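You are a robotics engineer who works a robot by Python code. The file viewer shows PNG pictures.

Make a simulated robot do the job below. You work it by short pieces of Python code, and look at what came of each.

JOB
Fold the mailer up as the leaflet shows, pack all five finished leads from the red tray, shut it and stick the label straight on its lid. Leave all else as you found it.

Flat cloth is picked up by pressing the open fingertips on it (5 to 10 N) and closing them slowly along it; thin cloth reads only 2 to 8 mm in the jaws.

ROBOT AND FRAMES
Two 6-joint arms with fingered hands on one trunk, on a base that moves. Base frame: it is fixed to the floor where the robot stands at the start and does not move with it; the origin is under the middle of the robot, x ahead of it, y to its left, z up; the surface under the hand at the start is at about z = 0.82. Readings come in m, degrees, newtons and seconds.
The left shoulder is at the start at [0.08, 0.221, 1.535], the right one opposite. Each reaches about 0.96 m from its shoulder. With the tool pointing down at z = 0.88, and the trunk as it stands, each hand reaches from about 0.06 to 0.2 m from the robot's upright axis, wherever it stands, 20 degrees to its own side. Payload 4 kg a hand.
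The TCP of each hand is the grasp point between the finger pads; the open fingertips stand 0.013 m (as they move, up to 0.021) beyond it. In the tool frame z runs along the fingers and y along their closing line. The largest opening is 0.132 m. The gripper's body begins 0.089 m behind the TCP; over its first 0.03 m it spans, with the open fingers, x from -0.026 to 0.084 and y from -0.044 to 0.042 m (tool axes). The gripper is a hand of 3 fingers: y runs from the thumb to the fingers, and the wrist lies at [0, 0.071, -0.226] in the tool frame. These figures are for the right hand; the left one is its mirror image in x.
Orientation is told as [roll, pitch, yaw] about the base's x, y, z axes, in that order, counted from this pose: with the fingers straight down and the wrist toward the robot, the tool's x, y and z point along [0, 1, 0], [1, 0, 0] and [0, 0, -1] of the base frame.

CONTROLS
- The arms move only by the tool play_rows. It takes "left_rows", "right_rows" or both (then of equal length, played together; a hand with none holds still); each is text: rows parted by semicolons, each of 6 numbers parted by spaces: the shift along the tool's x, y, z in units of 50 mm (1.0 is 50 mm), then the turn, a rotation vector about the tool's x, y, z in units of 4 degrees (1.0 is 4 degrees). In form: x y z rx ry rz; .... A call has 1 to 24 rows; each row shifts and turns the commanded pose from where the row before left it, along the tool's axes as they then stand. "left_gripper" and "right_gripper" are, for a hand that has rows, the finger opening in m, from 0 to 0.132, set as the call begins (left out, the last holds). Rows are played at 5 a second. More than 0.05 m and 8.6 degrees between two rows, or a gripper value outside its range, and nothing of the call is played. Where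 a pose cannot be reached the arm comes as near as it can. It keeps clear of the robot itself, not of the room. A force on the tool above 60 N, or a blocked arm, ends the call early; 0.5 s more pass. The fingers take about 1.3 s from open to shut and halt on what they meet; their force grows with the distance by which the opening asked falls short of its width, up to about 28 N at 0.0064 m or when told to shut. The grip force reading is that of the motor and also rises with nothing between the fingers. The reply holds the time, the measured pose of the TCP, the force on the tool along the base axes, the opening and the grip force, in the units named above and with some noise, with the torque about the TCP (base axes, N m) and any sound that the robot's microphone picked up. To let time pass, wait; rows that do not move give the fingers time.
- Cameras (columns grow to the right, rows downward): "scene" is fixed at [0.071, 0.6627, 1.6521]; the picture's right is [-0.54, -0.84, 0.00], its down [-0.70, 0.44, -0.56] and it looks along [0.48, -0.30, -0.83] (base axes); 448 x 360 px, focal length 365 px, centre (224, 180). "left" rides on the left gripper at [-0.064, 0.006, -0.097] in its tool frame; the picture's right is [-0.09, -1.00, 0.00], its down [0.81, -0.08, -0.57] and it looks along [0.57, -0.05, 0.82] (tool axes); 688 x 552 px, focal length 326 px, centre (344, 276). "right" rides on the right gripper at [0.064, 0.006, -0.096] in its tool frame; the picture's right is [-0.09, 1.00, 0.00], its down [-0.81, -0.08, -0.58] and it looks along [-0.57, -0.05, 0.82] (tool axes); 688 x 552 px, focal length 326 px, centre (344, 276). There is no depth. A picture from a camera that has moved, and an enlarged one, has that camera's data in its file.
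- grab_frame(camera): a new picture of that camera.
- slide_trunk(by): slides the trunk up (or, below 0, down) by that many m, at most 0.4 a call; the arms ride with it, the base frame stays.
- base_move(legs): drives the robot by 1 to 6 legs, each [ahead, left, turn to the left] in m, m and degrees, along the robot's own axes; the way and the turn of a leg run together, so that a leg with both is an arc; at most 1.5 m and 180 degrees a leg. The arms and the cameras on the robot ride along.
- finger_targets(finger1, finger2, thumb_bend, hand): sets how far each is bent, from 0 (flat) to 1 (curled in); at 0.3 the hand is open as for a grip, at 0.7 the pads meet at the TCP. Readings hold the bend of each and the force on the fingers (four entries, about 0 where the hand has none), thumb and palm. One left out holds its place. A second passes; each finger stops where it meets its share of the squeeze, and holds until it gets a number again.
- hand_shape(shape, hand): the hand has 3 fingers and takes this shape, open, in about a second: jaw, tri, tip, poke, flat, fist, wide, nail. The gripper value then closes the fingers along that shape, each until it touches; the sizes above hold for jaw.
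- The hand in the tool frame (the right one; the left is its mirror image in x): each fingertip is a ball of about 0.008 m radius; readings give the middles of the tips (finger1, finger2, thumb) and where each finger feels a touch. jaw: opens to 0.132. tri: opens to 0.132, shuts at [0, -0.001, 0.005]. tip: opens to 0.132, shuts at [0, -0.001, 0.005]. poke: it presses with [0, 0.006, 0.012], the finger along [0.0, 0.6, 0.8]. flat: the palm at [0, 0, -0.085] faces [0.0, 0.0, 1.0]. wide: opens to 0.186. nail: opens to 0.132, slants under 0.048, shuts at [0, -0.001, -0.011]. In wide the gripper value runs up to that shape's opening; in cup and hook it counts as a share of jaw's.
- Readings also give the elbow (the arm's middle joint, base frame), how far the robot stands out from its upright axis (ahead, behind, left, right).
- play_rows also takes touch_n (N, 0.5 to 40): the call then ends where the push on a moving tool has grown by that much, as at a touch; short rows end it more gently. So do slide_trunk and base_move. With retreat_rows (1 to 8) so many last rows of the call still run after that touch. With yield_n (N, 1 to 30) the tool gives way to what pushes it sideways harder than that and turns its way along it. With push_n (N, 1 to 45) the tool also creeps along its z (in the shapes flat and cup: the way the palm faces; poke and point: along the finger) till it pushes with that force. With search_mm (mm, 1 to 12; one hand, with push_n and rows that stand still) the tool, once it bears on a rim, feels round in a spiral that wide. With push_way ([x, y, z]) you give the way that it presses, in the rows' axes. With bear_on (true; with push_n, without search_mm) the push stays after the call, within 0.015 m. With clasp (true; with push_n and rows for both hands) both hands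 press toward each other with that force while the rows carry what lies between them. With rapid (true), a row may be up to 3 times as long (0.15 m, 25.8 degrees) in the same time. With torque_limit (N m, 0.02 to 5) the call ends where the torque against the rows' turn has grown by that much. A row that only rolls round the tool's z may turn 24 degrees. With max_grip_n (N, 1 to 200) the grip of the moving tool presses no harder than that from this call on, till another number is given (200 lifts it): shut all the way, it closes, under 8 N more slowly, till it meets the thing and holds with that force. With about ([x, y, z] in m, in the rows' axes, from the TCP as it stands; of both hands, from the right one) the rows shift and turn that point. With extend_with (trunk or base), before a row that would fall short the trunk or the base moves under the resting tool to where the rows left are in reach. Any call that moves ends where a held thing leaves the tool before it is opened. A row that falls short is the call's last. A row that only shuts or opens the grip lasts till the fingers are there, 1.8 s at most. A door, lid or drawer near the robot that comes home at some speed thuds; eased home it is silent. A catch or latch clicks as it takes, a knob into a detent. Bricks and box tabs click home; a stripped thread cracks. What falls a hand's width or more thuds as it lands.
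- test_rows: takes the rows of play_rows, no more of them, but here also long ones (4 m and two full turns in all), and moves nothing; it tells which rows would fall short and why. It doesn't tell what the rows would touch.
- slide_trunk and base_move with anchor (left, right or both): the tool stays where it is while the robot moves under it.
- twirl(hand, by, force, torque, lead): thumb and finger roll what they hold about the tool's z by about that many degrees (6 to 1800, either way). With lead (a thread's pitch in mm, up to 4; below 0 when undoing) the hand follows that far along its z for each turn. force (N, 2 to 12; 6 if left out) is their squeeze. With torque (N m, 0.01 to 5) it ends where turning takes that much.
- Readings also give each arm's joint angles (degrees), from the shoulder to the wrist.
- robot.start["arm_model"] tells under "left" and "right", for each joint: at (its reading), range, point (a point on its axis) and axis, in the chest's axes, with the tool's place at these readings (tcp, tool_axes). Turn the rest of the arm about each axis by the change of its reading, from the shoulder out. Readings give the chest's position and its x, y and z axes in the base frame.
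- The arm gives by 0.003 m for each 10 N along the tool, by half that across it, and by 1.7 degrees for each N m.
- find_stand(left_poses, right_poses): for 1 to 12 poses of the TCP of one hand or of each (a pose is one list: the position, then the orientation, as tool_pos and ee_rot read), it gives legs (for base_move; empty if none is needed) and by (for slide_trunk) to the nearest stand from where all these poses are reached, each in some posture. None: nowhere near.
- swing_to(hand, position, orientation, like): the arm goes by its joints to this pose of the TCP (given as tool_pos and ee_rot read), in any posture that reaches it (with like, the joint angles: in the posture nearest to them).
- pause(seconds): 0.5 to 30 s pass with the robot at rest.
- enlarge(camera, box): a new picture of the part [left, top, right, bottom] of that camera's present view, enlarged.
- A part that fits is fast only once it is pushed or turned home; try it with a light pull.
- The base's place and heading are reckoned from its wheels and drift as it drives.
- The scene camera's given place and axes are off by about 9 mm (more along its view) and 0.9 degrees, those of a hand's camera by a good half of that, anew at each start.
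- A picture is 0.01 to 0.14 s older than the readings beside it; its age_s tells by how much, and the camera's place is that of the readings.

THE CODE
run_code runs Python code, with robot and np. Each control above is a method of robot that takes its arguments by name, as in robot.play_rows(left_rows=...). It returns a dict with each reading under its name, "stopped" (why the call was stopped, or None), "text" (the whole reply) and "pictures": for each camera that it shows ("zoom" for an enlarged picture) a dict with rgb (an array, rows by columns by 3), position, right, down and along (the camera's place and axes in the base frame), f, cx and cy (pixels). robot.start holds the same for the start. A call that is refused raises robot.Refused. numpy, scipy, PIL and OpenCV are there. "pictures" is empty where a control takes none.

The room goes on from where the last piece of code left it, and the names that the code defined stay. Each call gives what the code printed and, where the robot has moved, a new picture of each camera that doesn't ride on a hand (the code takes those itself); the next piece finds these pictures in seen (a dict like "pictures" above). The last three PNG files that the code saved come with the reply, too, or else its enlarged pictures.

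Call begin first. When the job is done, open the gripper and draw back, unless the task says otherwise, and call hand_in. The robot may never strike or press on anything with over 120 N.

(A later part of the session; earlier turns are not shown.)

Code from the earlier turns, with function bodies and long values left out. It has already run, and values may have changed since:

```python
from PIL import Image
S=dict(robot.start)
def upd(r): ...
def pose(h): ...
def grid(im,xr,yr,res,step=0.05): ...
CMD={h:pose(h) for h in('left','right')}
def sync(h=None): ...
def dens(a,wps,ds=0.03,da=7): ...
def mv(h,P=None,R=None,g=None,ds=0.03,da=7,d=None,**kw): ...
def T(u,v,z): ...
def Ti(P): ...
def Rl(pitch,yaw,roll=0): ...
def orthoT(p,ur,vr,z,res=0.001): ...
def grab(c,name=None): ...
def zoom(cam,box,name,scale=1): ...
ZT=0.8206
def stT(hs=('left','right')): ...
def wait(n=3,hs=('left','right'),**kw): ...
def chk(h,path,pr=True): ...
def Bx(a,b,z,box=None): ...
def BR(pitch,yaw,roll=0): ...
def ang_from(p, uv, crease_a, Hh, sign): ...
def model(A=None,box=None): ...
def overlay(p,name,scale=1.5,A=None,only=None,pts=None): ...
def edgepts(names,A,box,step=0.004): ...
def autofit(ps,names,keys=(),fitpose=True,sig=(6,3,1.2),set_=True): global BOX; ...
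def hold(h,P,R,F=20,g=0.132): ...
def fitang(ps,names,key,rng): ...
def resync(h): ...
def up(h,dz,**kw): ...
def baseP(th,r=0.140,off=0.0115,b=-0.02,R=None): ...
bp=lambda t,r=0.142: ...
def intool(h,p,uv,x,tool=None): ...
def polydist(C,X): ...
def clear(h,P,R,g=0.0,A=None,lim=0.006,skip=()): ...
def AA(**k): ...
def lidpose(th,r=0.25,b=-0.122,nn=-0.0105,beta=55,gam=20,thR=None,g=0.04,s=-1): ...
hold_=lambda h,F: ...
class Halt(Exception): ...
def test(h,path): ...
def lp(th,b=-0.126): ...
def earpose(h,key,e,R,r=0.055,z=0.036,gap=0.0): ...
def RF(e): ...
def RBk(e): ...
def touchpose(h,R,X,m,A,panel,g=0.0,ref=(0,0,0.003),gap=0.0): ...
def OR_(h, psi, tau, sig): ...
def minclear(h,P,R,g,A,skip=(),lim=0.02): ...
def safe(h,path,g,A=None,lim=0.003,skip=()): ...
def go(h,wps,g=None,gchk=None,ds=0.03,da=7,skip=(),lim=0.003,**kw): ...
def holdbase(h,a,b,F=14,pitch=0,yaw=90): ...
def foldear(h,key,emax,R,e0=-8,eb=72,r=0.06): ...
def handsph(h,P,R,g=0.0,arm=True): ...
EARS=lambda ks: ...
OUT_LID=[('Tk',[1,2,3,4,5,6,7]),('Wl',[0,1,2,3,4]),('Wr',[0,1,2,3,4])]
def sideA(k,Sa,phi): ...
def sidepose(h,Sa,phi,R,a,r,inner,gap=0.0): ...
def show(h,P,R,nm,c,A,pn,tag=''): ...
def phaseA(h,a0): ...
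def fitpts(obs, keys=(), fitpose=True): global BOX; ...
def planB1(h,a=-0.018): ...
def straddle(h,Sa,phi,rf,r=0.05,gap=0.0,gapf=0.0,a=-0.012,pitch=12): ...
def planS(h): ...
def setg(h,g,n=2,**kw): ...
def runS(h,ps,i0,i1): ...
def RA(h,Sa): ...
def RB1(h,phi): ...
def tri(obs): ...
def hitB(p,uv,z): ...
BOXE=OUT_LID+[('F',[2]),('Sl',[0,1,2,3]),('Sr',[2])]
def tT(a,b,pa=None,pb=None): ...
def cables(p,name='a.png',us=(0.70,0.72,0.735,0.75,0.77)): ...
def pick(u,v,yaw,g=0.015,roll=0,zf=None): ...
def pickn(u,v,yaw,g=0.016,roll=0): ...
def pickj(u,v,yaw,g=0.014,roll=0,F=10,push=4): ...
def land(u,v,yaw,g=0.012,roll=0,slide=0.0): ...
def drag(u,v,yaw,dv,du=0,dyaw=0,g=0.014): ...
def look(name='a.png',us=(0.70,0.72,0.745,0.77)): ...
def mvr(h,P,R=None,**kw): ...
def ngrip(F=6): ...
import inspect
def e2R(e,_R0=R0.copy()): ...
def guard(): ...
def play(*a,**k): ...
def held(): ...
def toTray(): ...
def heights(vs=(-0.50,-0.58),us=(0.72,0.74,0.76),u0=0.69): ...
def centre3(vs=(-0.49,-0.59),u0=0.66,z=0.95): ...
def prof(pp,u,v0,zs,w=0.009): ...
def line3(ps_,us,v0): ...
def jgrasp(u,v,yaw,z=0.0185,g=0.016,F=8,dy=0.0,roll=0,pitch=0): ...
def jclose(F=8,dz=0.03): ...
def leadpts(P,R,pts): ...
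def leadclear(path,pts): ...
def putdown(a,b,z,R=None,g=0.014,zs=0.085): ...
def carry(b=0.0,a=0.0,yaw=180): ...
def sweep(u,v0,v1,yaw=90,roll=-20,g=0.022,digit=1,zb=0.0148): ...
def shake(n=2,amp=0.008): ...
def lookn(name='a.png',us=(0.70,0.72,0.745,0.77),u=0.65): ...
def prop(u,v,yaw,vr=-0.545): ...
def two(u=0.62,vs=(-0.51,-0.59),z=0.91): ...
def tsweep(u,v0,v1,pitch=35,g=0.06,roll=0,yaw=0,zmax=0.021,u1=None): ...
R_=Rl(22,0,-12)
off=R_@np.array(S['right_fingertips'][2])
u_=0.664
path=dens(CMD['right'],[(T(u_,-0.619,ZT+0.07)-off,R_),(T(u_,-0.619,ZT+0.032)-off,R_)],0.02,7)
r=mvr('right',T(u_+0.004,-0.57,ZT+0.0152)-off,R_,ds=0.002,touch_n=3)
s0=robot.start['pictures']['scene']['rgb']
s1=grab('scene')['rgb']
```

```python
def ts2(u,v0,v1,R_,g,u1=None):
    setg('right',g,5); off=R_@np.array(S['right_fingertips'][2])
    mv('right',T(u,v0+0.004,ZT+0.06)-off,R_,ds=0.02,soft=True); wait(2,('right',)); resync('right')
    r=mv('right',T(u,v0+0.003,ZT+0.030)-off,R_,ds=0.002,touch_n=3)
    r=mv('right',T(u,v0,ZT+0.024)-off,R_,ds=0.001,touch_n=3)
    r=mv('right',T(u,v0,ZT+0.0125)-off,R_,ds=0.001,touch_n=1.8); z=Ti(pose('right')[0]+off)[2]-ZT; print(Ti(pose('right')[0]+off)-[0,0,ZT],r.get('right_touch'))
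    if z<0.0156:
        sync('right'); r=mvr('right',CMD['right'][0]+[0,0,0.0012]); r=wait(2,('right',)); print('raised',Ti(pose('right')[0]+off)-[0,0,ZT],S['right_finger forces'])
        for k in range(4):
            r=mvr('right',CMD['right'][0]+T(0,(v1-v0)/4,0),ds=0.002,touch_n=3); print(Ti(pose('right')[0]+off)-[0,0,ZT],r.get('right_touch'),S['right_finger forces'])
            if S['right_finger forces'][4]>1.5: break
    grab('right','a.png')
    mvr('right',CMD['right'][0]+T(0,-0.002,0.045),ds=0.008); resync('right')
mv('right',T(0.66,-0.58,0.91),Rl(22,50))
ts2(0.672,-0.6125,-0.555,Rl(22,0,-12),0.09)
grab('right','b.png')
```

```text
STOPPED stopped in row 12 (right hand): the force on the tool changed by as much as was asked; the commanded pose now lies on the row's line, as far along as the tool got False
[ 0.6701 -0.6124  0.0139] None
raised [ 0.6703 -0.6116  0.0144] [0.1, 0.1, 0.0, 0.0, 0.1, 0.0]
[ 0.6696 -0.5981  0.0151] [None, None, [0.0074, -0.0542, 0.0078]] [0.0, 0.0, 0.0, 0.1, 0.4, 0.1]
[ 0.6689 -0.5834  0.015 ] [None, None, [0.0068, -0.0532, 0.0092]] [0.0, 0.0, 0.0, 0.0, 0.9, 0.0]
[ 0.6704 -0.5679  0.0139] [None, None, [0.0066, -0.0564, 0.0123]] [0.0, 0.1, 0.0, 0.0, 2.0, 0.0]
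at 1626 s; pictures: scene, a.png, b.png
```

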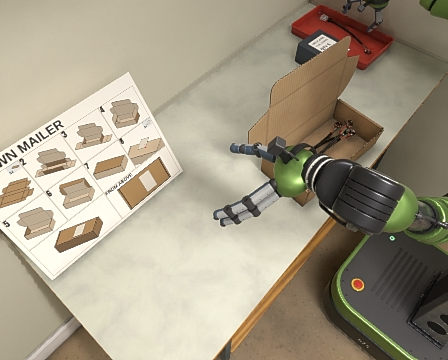

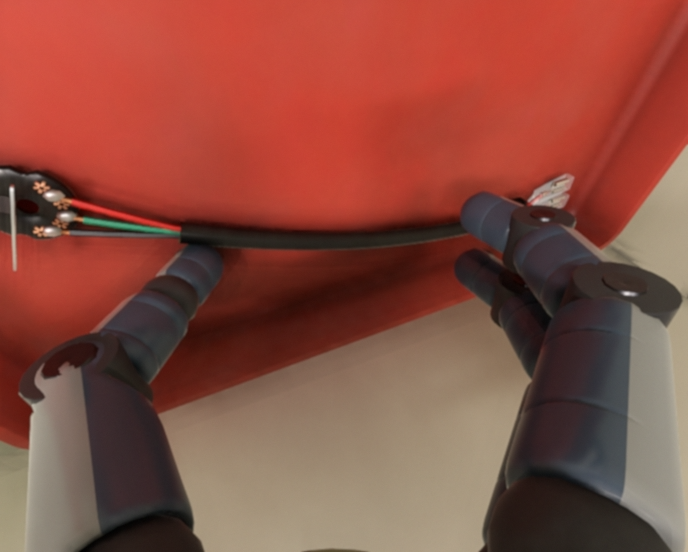

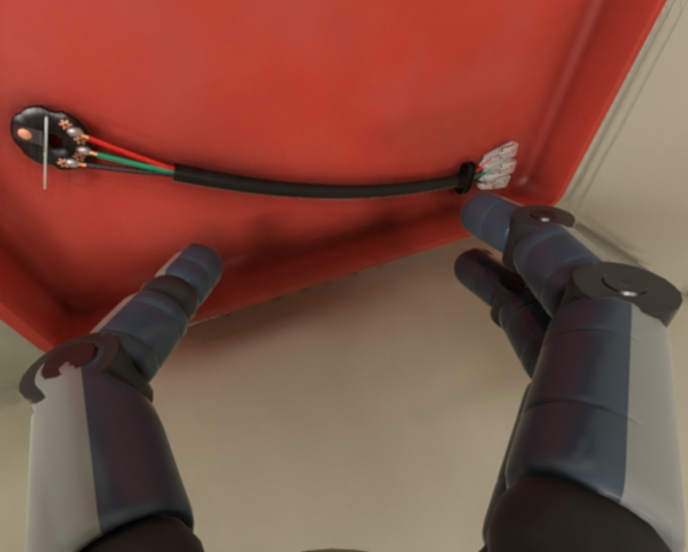

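```python
mv('right',T(0.68,-0.57,1.0),Rl(20,70),soft=True); upd(robot.slide_trunk(by=-0.075)); resync('right'); sync('left'); print(S['chest position'])
pp=lookn('b.png',us=(0.69,0.72,0.745,0.765,0.79),u=0.65)
```

```text
[0.0738, -0.1839, 1.3321]
0.69 [(-0.5654, 0.0072)]
0.72 [(-0.4292, 0.01), (-0.5774, 0.0072), (-0.6664, 0.006)]
0.745 [(-0.5852, 0.0068)]
0.765 [(-0.59, 0.006)]
0.79 [(-0.4228, 0.006), (-0.5942, 0.0056)]
at 1633 s; pictures: scene, b.png
```

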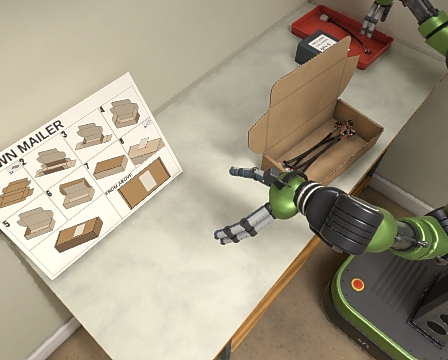

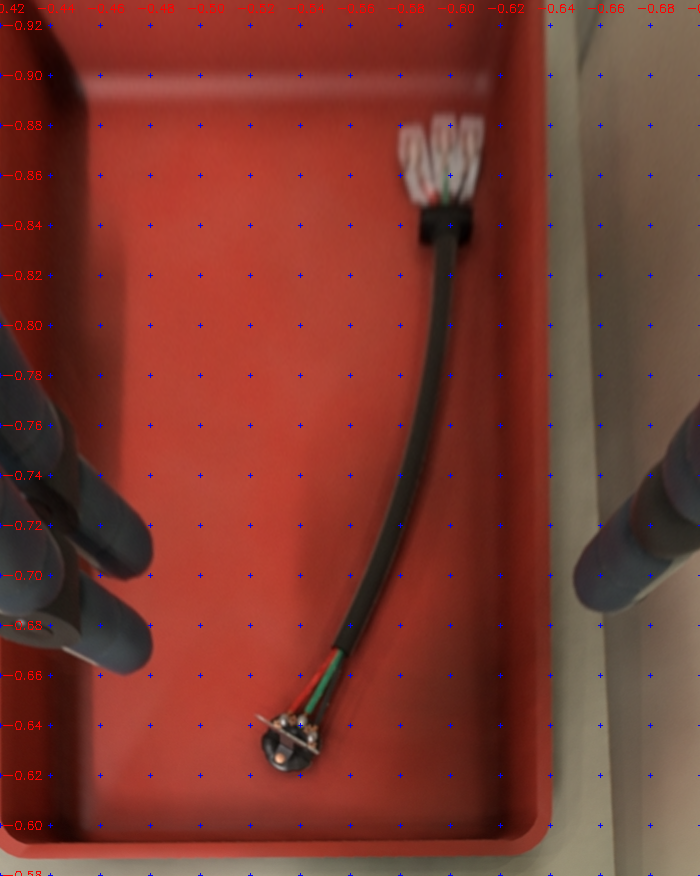

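```python
mv('right',T(0.70,-0.57,0.91),Rl(35,45))
ts2(0.772,-0.607,-0.56,Rl(37,0,-5),0.06)
mv('right',T(0.70,-0.57,0.91),Rl(25,55))
pp=lookn('b.png',us=(0.69,0.72,0.735,0.75,0.765,0.79),u=0.65)
```

```text
STOPPED stopped in row 12 (right hand): the force on the tool changed by as much as was asked; the commanded pose now lies on the row's line, as far along as the tool got False
[ 0.7709 -0.6083  0.0157] [None, None, [0.0052, -0.0421, 0.0144]]
0.69 [(-0.5672, 0.0068)]
0.72 [(-0.5788, 0.0068), (-0.6684, 0.0092)]
0.735 [(-0.5836, 0.0068)]
0.75 [(-0.5876, 0.006), (-0.6942, 0.0112)]
0.765 [(-0.591, 0.0056)]
0.79 [(-0.5952, 0.0052)]
at 1657 s; pictures: scene, a.png, b.png
```

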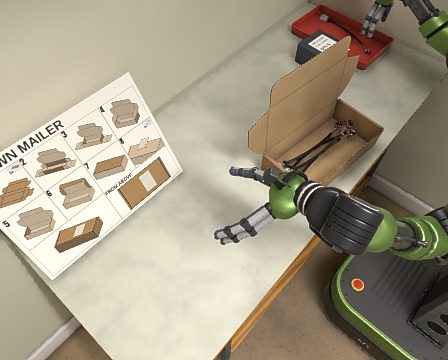

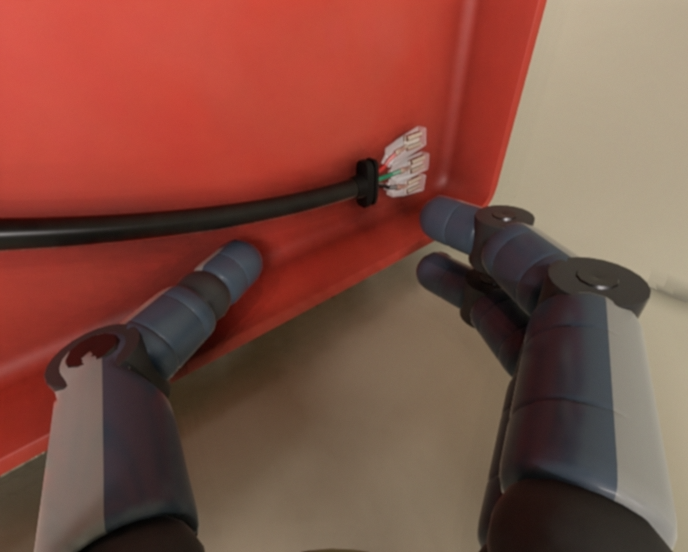

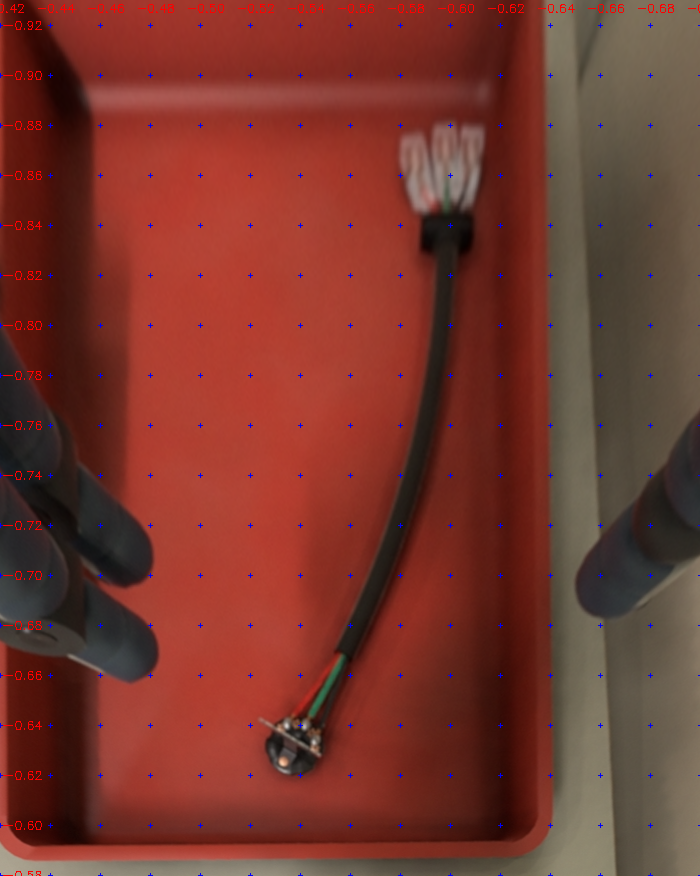

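```python
src=inspect.getsource(ts2).replace("z<0.0156","z<0.0165"); exec(src)
mv('right',T(0.70,-0.57,0.91),Rl(35,45))
ts2(0.772,-0.6055,-0.558,Rl(37,0,-5),0.06)
mv('right',T(0.70,-0.57,0.91),Rl(25,55))
pp=lookn('b.png',us=(0.69,0.72,0.735,0.75,0.765,0.79),u=0.65)
```

```text
[ 0.7725 -0.6053  0.0139] [None, None, [0.0042, -0.0422, 0.0135]]
raised [ 0.7721 -0.6051  0.014 ] [0.0, 0.0, 0.1, 0.0, 1.0, 0.1]
[ 0.7708 -0.5935  0.0138] [None, None, [0.0059, -0.0428, 0.0146]] [0.0, 0.0, 0.0, 0.0, 1.5, 0.0]
[ 0.7717 -0.5812  0.0135] [None, None, [0.0051, -0.0415, 0.0127]] [0.1, 0.1, 0.0, 0.0, 1.5, 0.1]
[ 0.7715 -0.5689  0.0149] [None, None, [0.0059, -0.0428, 0.0139]] [0.0, 0.0, 0.1, 0.1, 2.2, 0.0]
0.69 [(-0.5444, 0.0068)]
0.72 [(-0.425, 0.0104), (-0.551, 0.0064), (-0.665, 0.0072)]
0.735 [(-0.5534, 0.0064)]
0.75 [(-0.5552, 0.006)]
0.765 [(-0.5566, 0.0056)]
0.79 [(-0.5574, 0.0056)]
at 1687 s; pictures: scene, a.png, b.png
```

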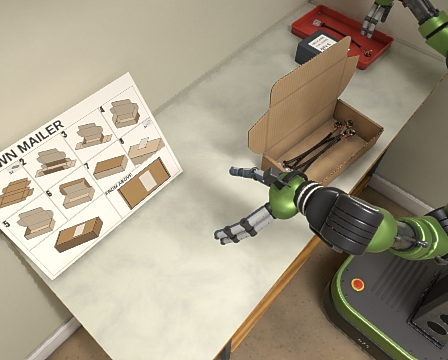

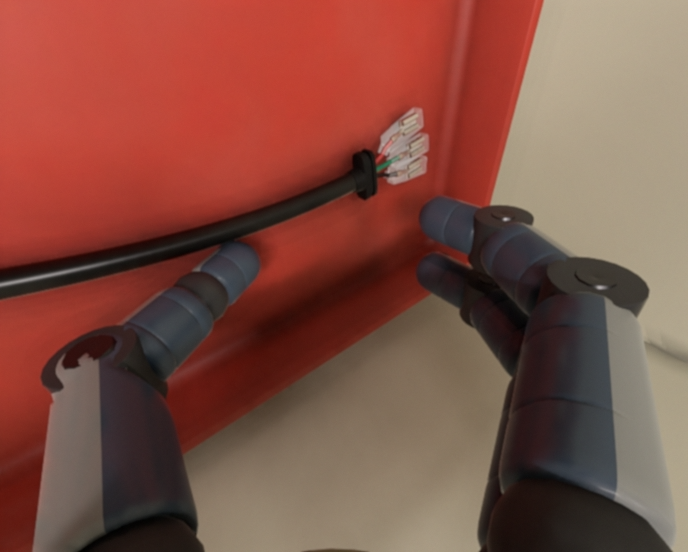

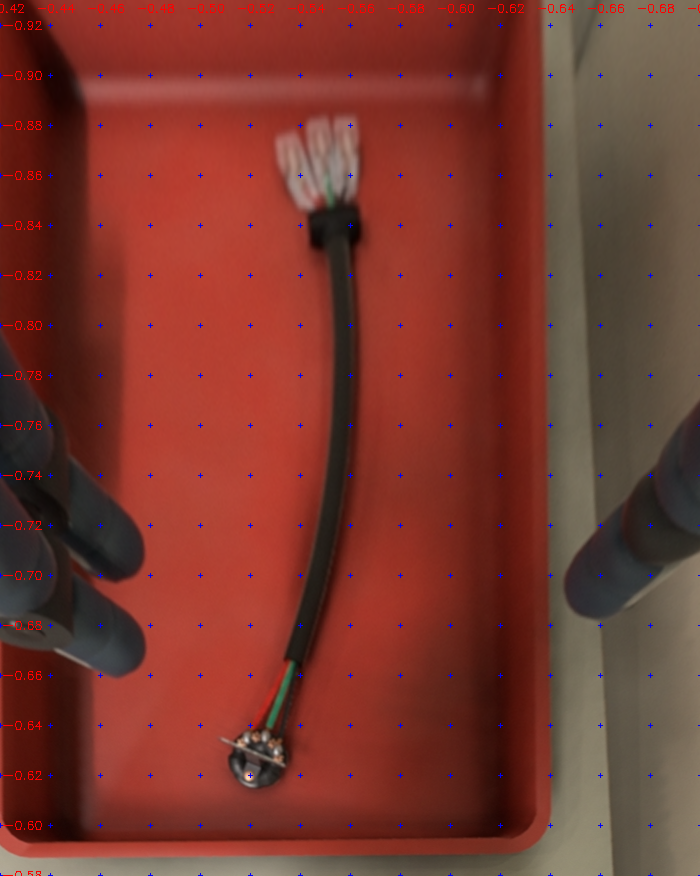

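```python
mv('right',T(0.70,-0.555,0.92),Rl(0,88)); upd(robot.slide_trunk(by=-0.015)); resync('right'); sync('left')
setg('right',0.04,5); upd(robot.hand_shape(shape='nail',hand='right'))
setg('right',0.016,9)
land(0.747,-0.555,84,g=0.016); ngrip(6)
if held():
    Pc=Ti(CMD['right'][0])
    path=dens(CMD['right'],[(T(Pc[0]-0.012,Pc[1],ZT+0.038),Rl(-7,84))],0.002,0.8)+dens((T(Pc[0]-0.012,Pc[1],ZT+0.038),Rl(-7,84)),[(T(0.685,-0.545,ZT+0.036),Rl(-7,86))],0.0022,1)
    r=play(R=path); 
    if held():
        r=mv('right',T(0.682,-0.545,ZT+0.027),ds=0.0015); held()
    grab('right','a.png')
stT(('right',))
```

```text
STOPPED stopped in row 13 (right hand): the force on the tool changed by as much as was asked; the commanded pose now lies on the row's line, as far along as the tool got False
touch [ 0.7482 -0.5536  0.0019] [None, None, [0.0039, -0.0147, -0.0018]] [0.0, 0.0, 0.0, 0.1, 1.2, 0.1]
press [ 0.7482 -0.5537  0.0019] [None, None, [0.0029, -0.0151, -0.0025]] [0.0, 0.0, 0.0, 0.0, 2.3, 0.1]
grip 0.0046 4.9 [1.6, 1.5, 0.0, 0.0, 5.3, 0.0] [[0.0115, 0.0037, -0.0075], [-0.0124, 0.0044, -0.0079], [0.0016, -0.0051, -0.0074]] [[0.0121, 0.0097, -0.0105], [-0.0119, 0.0097, -0.011], [-0.0001, -0.0102, -0.0128]]
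lifted 0.0042 [1.5, 1.4, 0.0, 0.0, 2.6, 0.0] [-0.2   0.19 -0.01] [[0.0124, 0.0045, -0.0081], [-0.0129, 0.0039, -0.0068], [-0.0001, -0.0034, -0.0074]]
  gap 0.0042 [1.5, 1.4, 0.0, 0.0, 2.6, 0.0]
  STOPPED stopped in row 9 (right hand): the held thing left the tool; the commanded pose is now the measured one False
  gap 0.0 [0.0, 0.0, 0.0, 0.0, 0.0, 0.0]
  right T [ 0.7383 -0.5538  0.8536] F [0.6 0.2 0. ] gap 0.0 gf 6.0 q [7, 52, 0, 38, -40, -94, -93]
at 1712 s; pictures: scene, b.png, a.png
```

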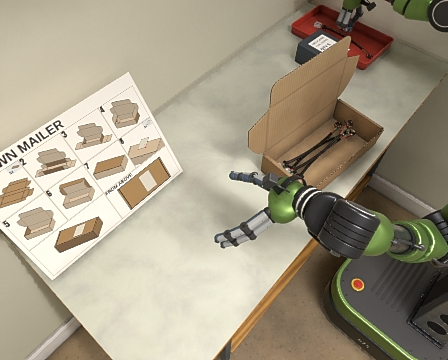

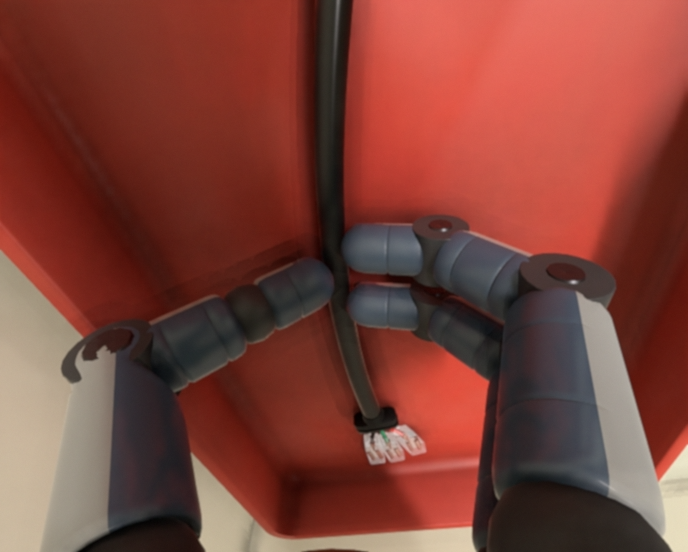

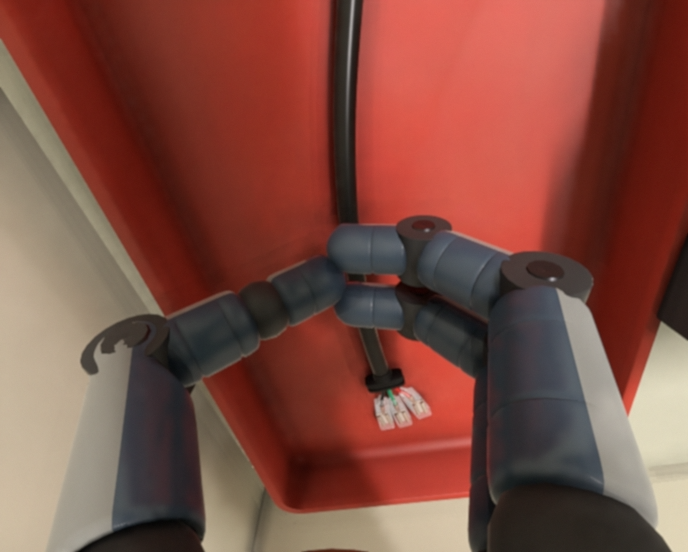

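```python
resync('right'); mvr('right',T(0.71,-0.555,0.90),Rl(0,88),ds=0.01)
setg('right',0.04,5,max_grip_n=200); upd(robot.hand_shape(shape='jaw',hand='right')); resync('right')
pp=lookn('b.png',us=(0.69,0.72,0.735,0.75,0.765,0.79),u=0.65)
```

```text
0.69 [(-0.5416, 0.0068)]
0.72 [(-0.426, 0.0124), (-0.5466, 0.0064)]
0.735 [(-0.5482, 0.0064)]
0.75 [(-0.5492, 0.006), (-0.6934, 0.0128)]
0.765 [(-0.5498, 0.0056)]
0.79 [(-0.5496, 0.006)]
at 1722 s; pictures: scene, b.png
```

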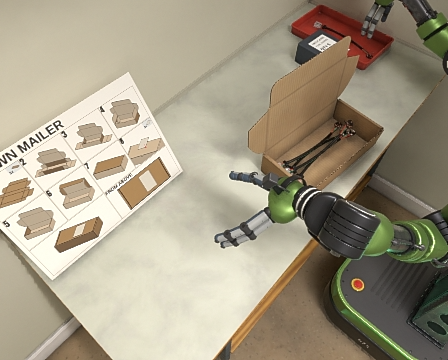

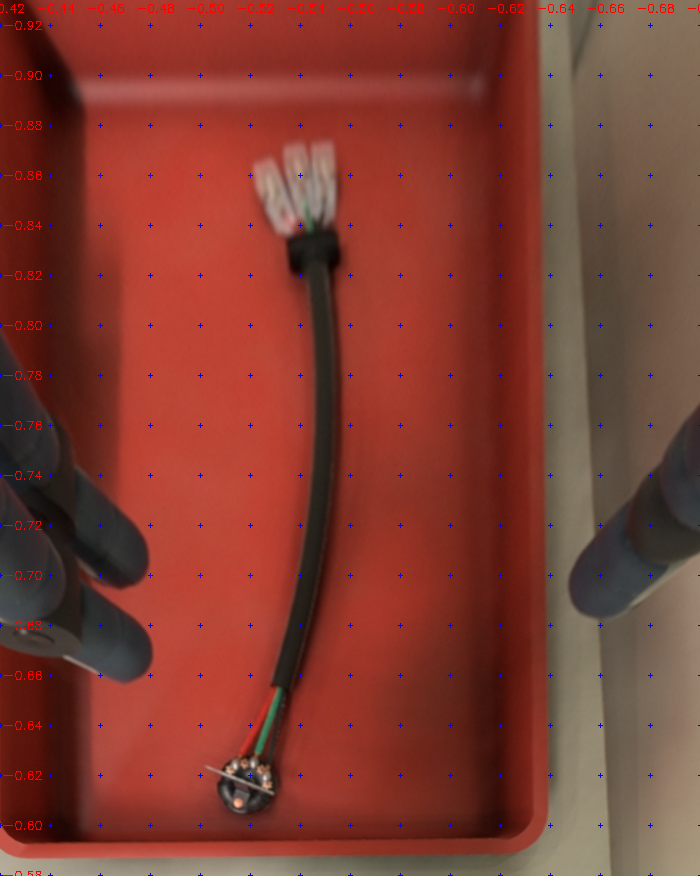

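```python
R_=Rl(0,85.5,-15); setg('right',0.022,6); ft=np.array(S['right_fingertips']); off=R_@((ft[0]+ft[1])/2)
u_,v_=0.738,-0.5485+0.0042
mv('right',T(u_,v_,ZT+0.06)-off,R_); wait(2,('right',)); resync('right'); mv('right',T(u_,v_,ZT+0.029)-off,R_,ds=0.006)
r=mv('right',T(u_,v_,ZT+0.015)-off,ds=0.001,touch_n=1.8); print(Ti(pose('right')[0]+off)-[0,0,ZT],r.get('right_touch'),S['right_finger forces'])
grab('right','a.png'); sync('right')
r=mv('right',d=T(0,-0.021,0),ds=0.0015,push_n=2.5,push_way=(R_.T@np.array([0,0,-1.])).tolist()); print(Ti(pose('right')[0]+off)-[0,0,ZT],r.get('right_touch'),S['right_finger forces'])
grab('right','b.png')
```

```text
STOPPED stopped in row 11 (right hand): the force on the tool changed by as much as was asked; the commanded pose now lies on the row's line, as far along as the tool got False
[ 0.7407 -0.5436  0.0209] None [0.3, 0.1, 0.0, 0.1, 0.1, 0.0]
[ 0.7395 -0.565   0.0196] [[0.013, 0.0251, 0.0101], [-0.0127, 0.0249, 0.011], None] [1.0, 0.8, 0.0, 0.1, 0.1, 0.0]
at 1735 s; pictures: scene, a.png, b.png
```

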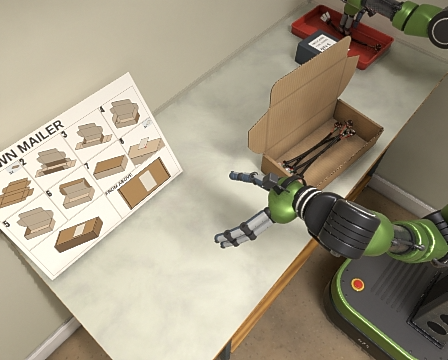

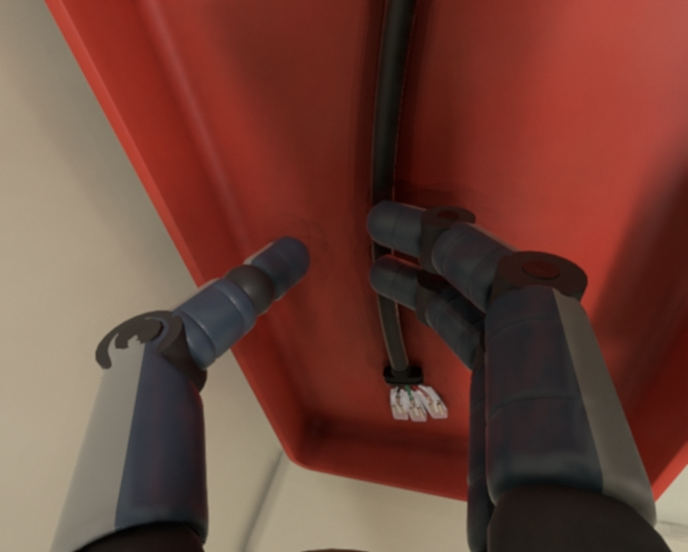

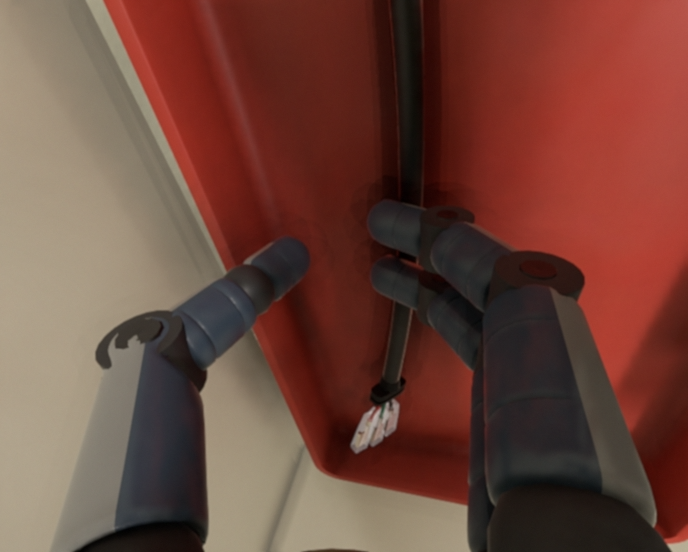

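```python
sync('right'); mvr('right',CMD['right'][0]+T(0,0.002,0.05),ds=0.005); resync('right')
pq=two(u=0.65,vs=(-0.52,-0.60))
ims_=[]
for pp in pq:
    ur=(0.58,0.89);vr=(-0.64,-0.48)
    ims_.append(grid(orthoT(pp,ur,vr,ZT+0.014,0.0004),ur,vr,0.0004,0.02)); print(Ti(pp['position']))
Image.fromarray(np.hstack(ims_)).save('a.png')
```

```text
[ 0.5798 -0.5147  1.0051]
[ 0.5797 -0.5967  1.0033]
at 1743 s; pictures: scene, a.png
```

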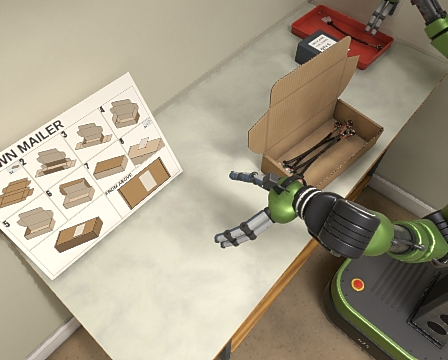

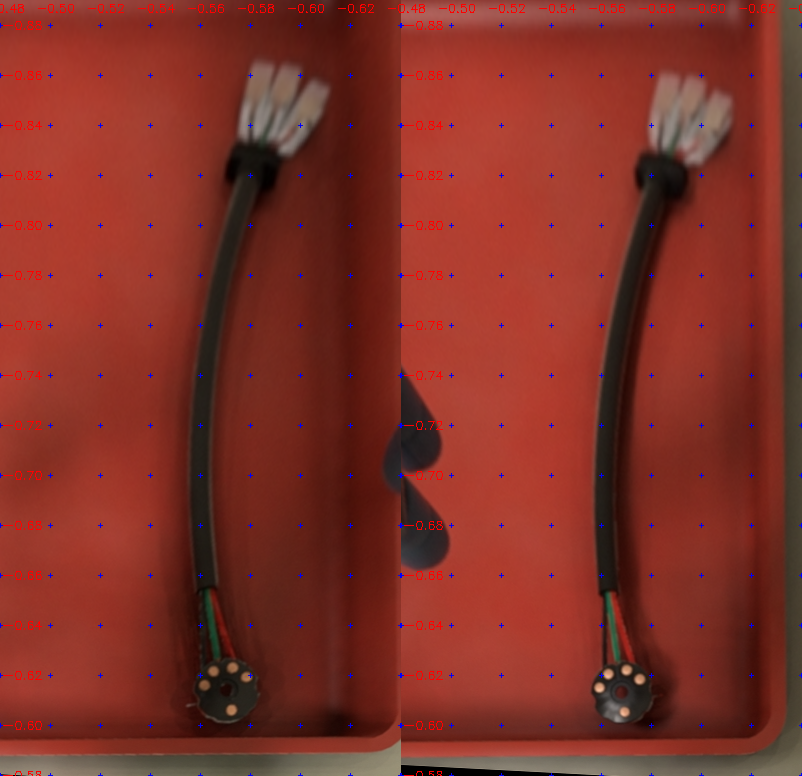

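```python
r=jgrasp(0.678,-0.5615,92,z=0.0172,g=0.016)
jclose(9,0.03)
```

```text
STOPPED stopped in row 11 (right hand): the force on the tool changed by as much as was asked; the commanded pose now lies on the row's line, as far along as the tool got False
[ 0.681  -0.5628  0.0187] None [0.0, 0.1, 0.1, 0.1, 0.0, 0.0]
grip 0.006 [3.5, 4.2, 0.0, 0.1, 7.6, 0.1] [[0.011, 0.0049, 0.0037], [-0.0114, 0.0042, 0.0049], [0.0001, -0.0037, 0.0036]] [[0.0121, 0.0098, 0.0051], [-0.0109, 0.0095, 0.0045], [-0.0006, -0.0106, 0.0032]]
lifted 0.006 [3.7, 4.0, 0.1, 0.0, 7.8, 0.0] [-0.02  0.42 -0.29] [[0.0113, 0.0044, 0.0042], [-0.0113, 0.0044, 0.005], [-0.0003, -0.0044, 0.0045]]
at 1759 s; pictures: scene, a.png, b.png
```

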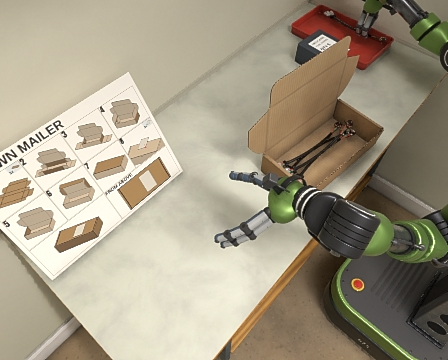

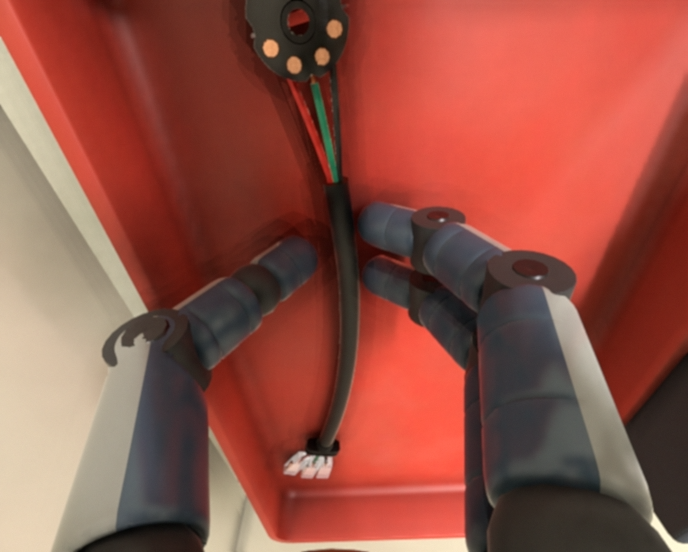

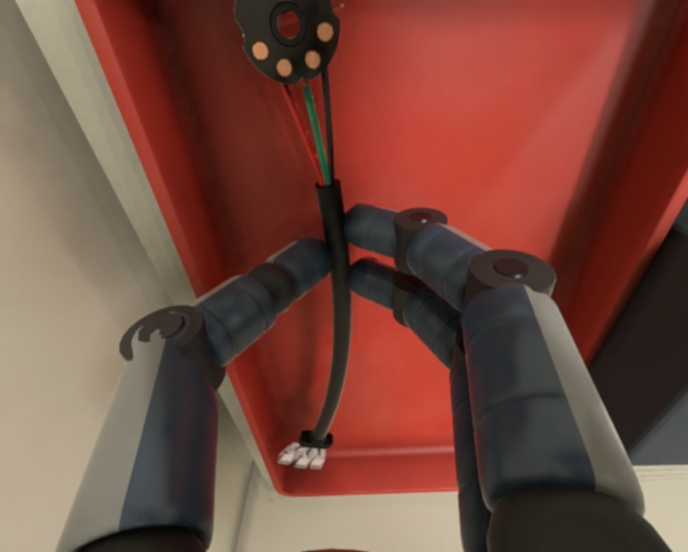

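```python
mv('right',d=[0,0,0.04],ds=0.006); assert held(); upd(robot.slide_trunk(by=0.022)); resync('right'); sync('left'); assert held(); print(S['chest position'])
wp=[(T(0.68,-0.555,0.95),Rl(0,96)),(T(0.52,-0.50,0.955),Rl(3,105)),(T(0.42,-0.43,0.95),Rl(3,150)),(T(0.405,-0.34,0.95),Rl(3,174)),(Bx(-0.035,-0.2,0.135),BR(0,184)),(Bx(0.008,-0.056,0.125),BR(0,186))]
LP2=[(0.19,-0.058,-0.025),(0.19,-0.025,-0.025),(0.12,-0.02,-0.015),(-0.08,0.01,-0.02),(-0.08,-0.025,-0.02)]
path=dens(CMD['right'],wp,0.03,6)
print(min(leadclear(path,LP2))); m_=chk('right',path)
if m_>1:
    r=mv('right',*wp[0],ds=0.008); assert held()
    for P_,R_ in wp[1:]:
        r=mv('right',P_,R_,ds=0.015,da=2.5); assert held()
    wait(2,('right',)); p=grab('right','a.png'); zoom('scene',[240,60,420,210],'b.png',1)
```

```text
gap 0.0061 [3.6, 4.3, 0.0, 0.0, 7.9, 0.0]
  gap 0.0061 [3.4, 4.4, 0.1, 0.0, 7.9, 0.0]
[0.0753, -0.1848, 1.3377]
(np.float64(0.023), 'Wr')
right min margin 1.8 end q [ -47.   19.    0.  108.  -27.  -96. -145.]
  gap 0.0061 [3.6, 4.4, 0.0, 0.0, 8.0, 0.0]
  gap 0.0061 [3.6, 4.3, 0.2, 0.0, 8.0, 0.0]
  gap 0.0061 [3.6, 4.2, 0.0, 0.0, 8.0, 0.0]
  gap 0.0069 [3.8, 4.0, 0.0, 0.0, 7.7, 0.1]
  gap 0.0069 [3.7, 4.0, 0.1, 0.0, 7.7, 0.0]
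  gap 0.0069 [3.7, 4.0, 0.0, 0.1, 7.7, 0.0]
at 1779 s; pictures: scene, a.png, b.png
```

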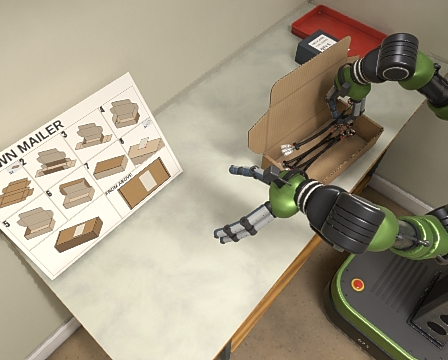

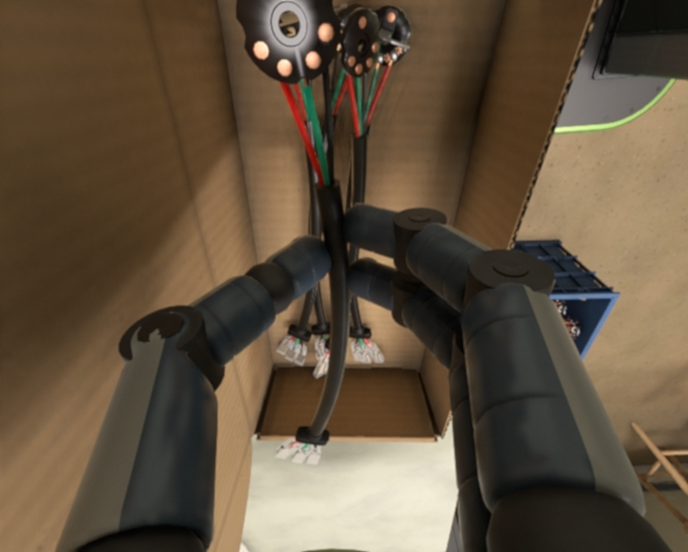

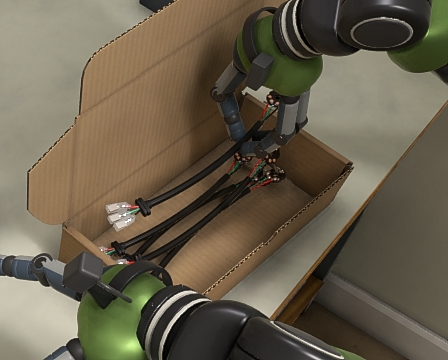

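```python
p=putdown(0.012,-0.056,0.037,BR(0,186))
```

```text
gap 0.0064 [3.6, 3.9, 0.1, 0.0, 7.4, 0.0]
  STOPPED stopped in row 13 (right hand): the force on the tool changed by as much as was asked; the commanded pose now lies on the row's line, as far along as the tool got False
stopped in row 13 (right hand): the force on the tool changed by as much as was asked; the commanded pose now lies on the row's line, as far along as the tool got [ 0.0126 -0.0561  0.0521] [[0.012, 0.0043, 0.0046], [-0.0108, 0.0029, 0.0052], [0.0001, -0.0057, 0.0038]]
  gap 0.0061 [4.1, 4.1, 0.0, 0.0, 8.3, 0.1]
None
at 1788 s; pictures: scene, c.png, a.png, b.png
```

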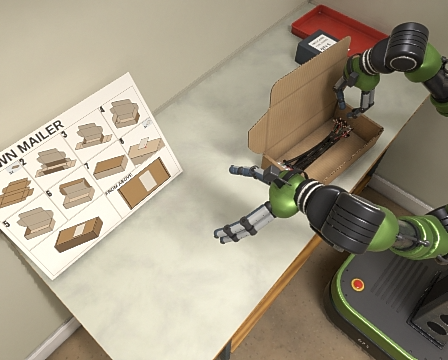

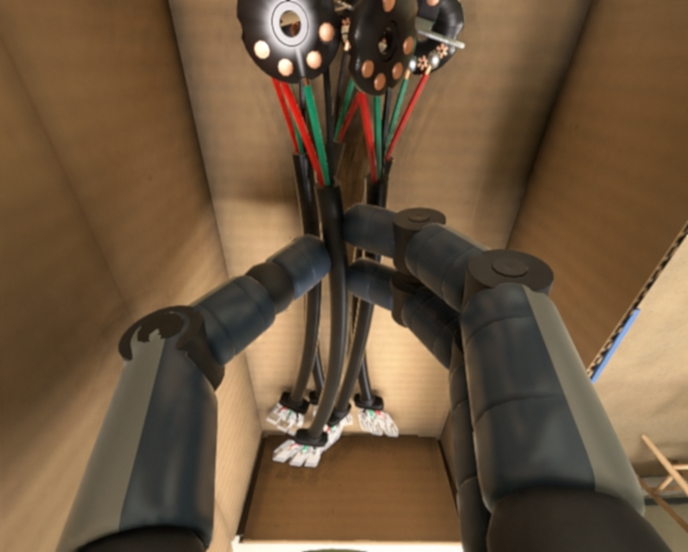

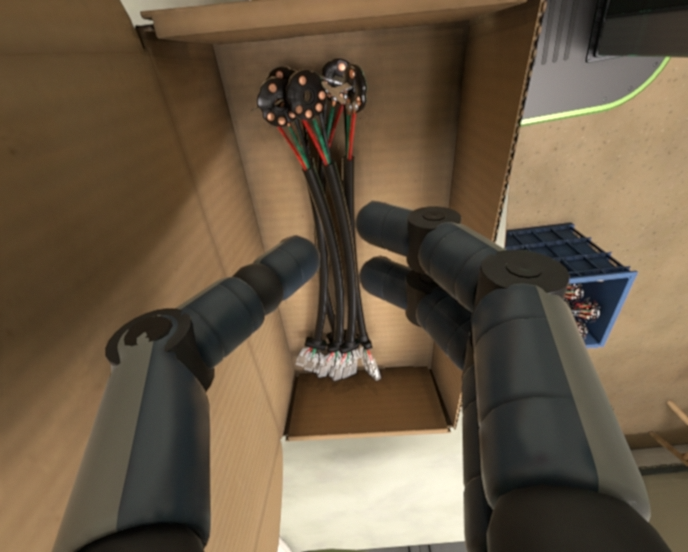

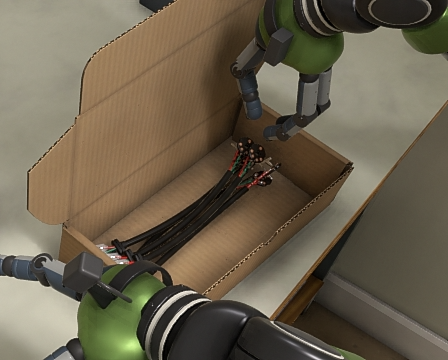

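```python
zoom('right',[240,30,400,150],'a.png',1); pA=grab('right')
path=dens(CMD['right'],[(Bx(0.0,0.04,0.135),BR(0,180))],0.03,7); chk('right',path)
go('right',[(Bx(0.0,0.04,0.135),BR(0,180))]); wait(3,('right',)); pB=grab('right','b.png')
go('right',[(Bx(0.0,0.12,0.135),BR(0,180))]); wait(3,('right',)); pC=grab('right','c.png')
```

```text
right min margin 15.2 end q [ -54.   31.    0.   91.  -33.  -97. -133.]
at 1793 s; pictures: scene, a.png, b.png, c.png
```

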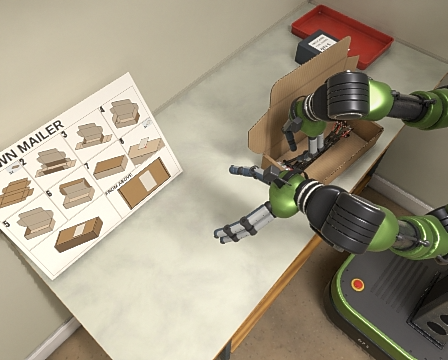

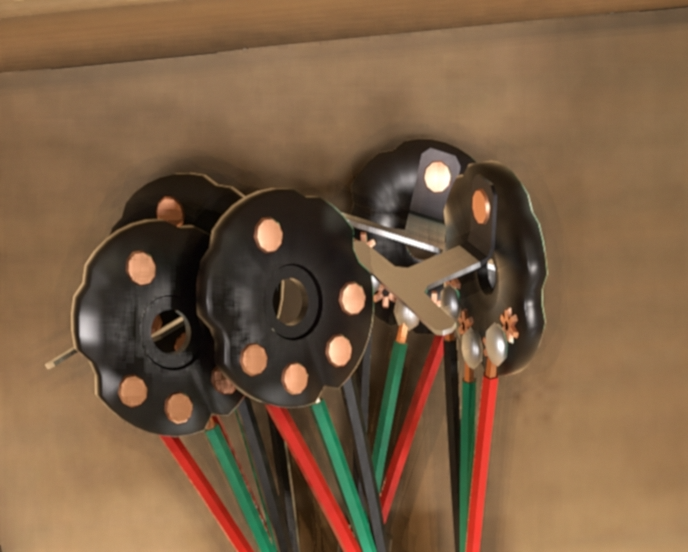

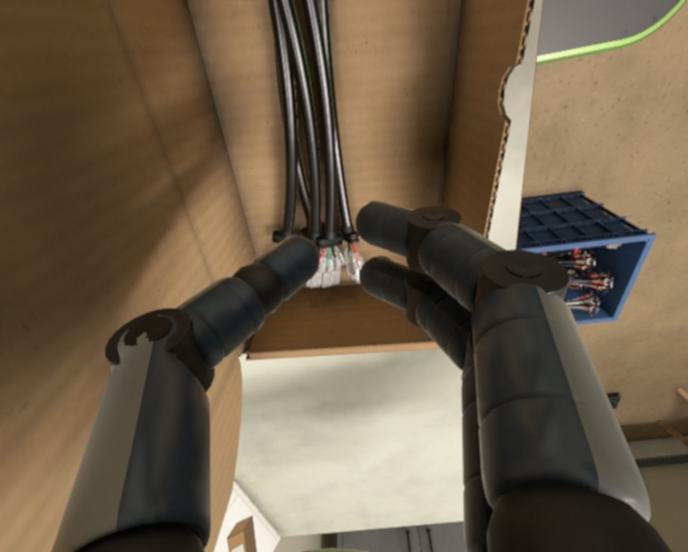

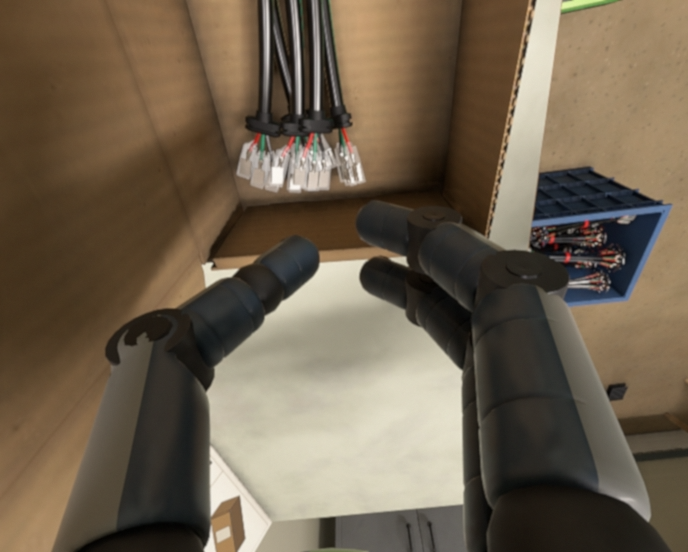

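```python
print(hitB(pC,(275,192),0.014),hitB(pC,(318,191),0.02),hitB(pC,(352,186),0.02),hitB(pC,(300,200),0.003))
go('right',[(Bx(0.0,-0.08,0.14),BR(0,180))]); toTray()
mv('right',T(0.68,-0.56,0.92),Rl(25,55))
R_=Rl(35,0,-12); setg('right',0.06,5); off=R_@np.array(S['right_fingertips'][2])
u_=0.732
path=dens(CMD['right'],[(T(u_,-0.60,ZT+0.06)-off,R_),(T(u_,-0.605,ZT+0.026)-off,R_)],0.015,7); chk('right',path)
play(R=path,soft=True); resync('right')
r=mv('right',T(u_,-0.605,ZT+0.026)-off,R_,ds=0.004)
r=mvr('right',T(u_,-0.636,ZT+0.026)-off,R_,ds=0.002,touch_n=6); print(Ti(pose('right')[0]+off)-[0,0,ZT],r.get('right_touch'),S['right_finger forces'])
mvr('right',T(u_,-0.62,ZT+0.06)-off,R_,ds=0.008); resync('right')
mv('right',T(0.68,-0.56,0.92),Rl(25,55))
mv('right',T(0.64,-0.56,0.915),Rl(0,92),g=0.10); wait(4,('right',)); pp=grab('right'); cables(pp,'b.png',us=())
s1=grab('scene')['rgb']
Image.fromarray(np.hstack([s0[0:90,280:410],s1[0:90,280:410]])).resize((1300,450),Image.BICUBIC).save('a.png')
```

```text
[0.0472 0.1361 0.014 ] [0.0165 0.1359 0.02  ] [-0.0069  0.1344  0.02  ] [0.0325 0.1476 0.003 ]
right min margin 4.1 end q [  14.   37.    0.   64.  -13. -103.  -15.]
[ 0.7339 -0.6353  0.0271] [None, None, [-0.008, -0.0401, 0.0063]] [0.0, 0.1, 0.0, 0.1, 0.2, 0.0]
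at 1819 s; pictures: scene, b.png, a.png
```

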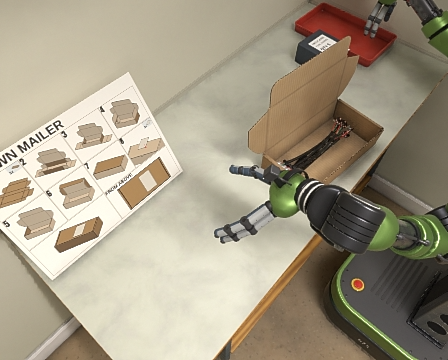

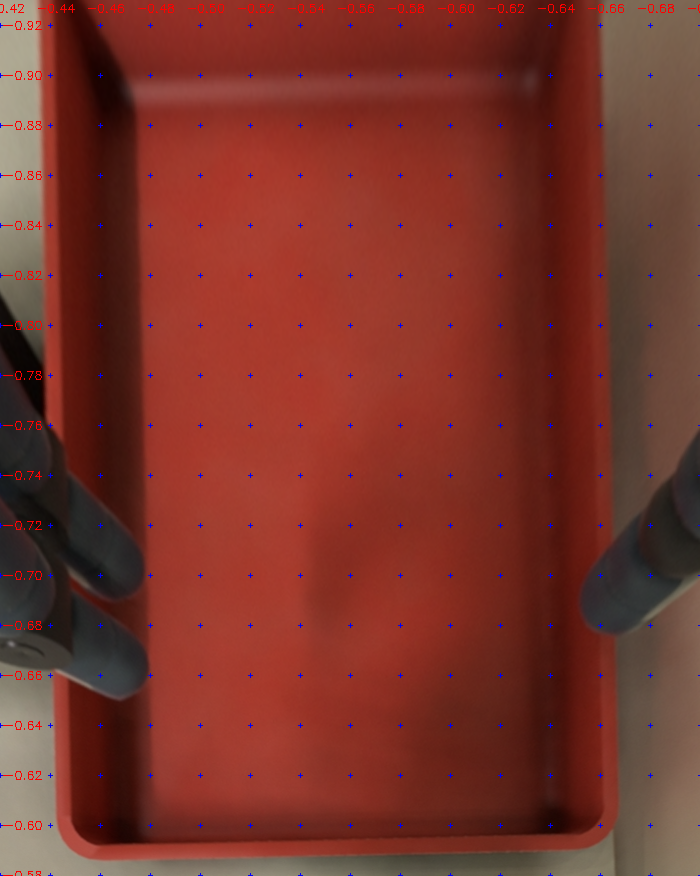

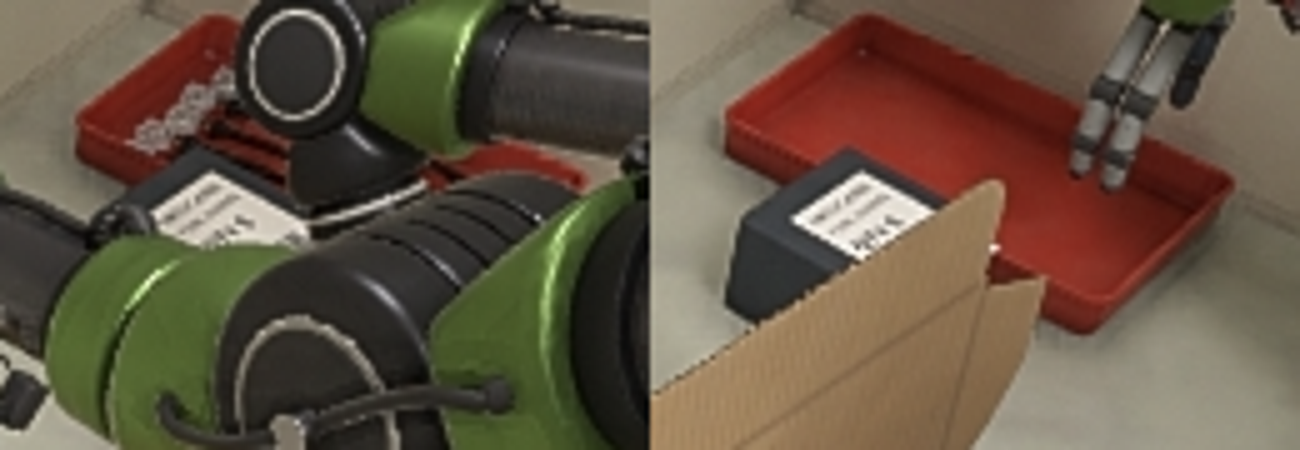

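```python
print(OUT_LID); print(BOXE)
zoom('scene',[0,120,190,285],'a.png',2)
```

```text
[('Tk', [1, 2, 3, 4, 5, 6, 7]), ('Wl', [0, 1, 2, 3, 4]), ('Wr', [0, 1, 2, 3, 4])]
[('Tk', [1, 2, 3, 4, 5, 6, 7]), ('Wl', [0, 1, 2, 3, 4]), ('Wr', [0, 1, 2, 3, 4]), ('F', [2]), ('Sl', [0, 1, 2, 3]), ('Sr', [2])]
at 1819 s; pictures: a.png
```

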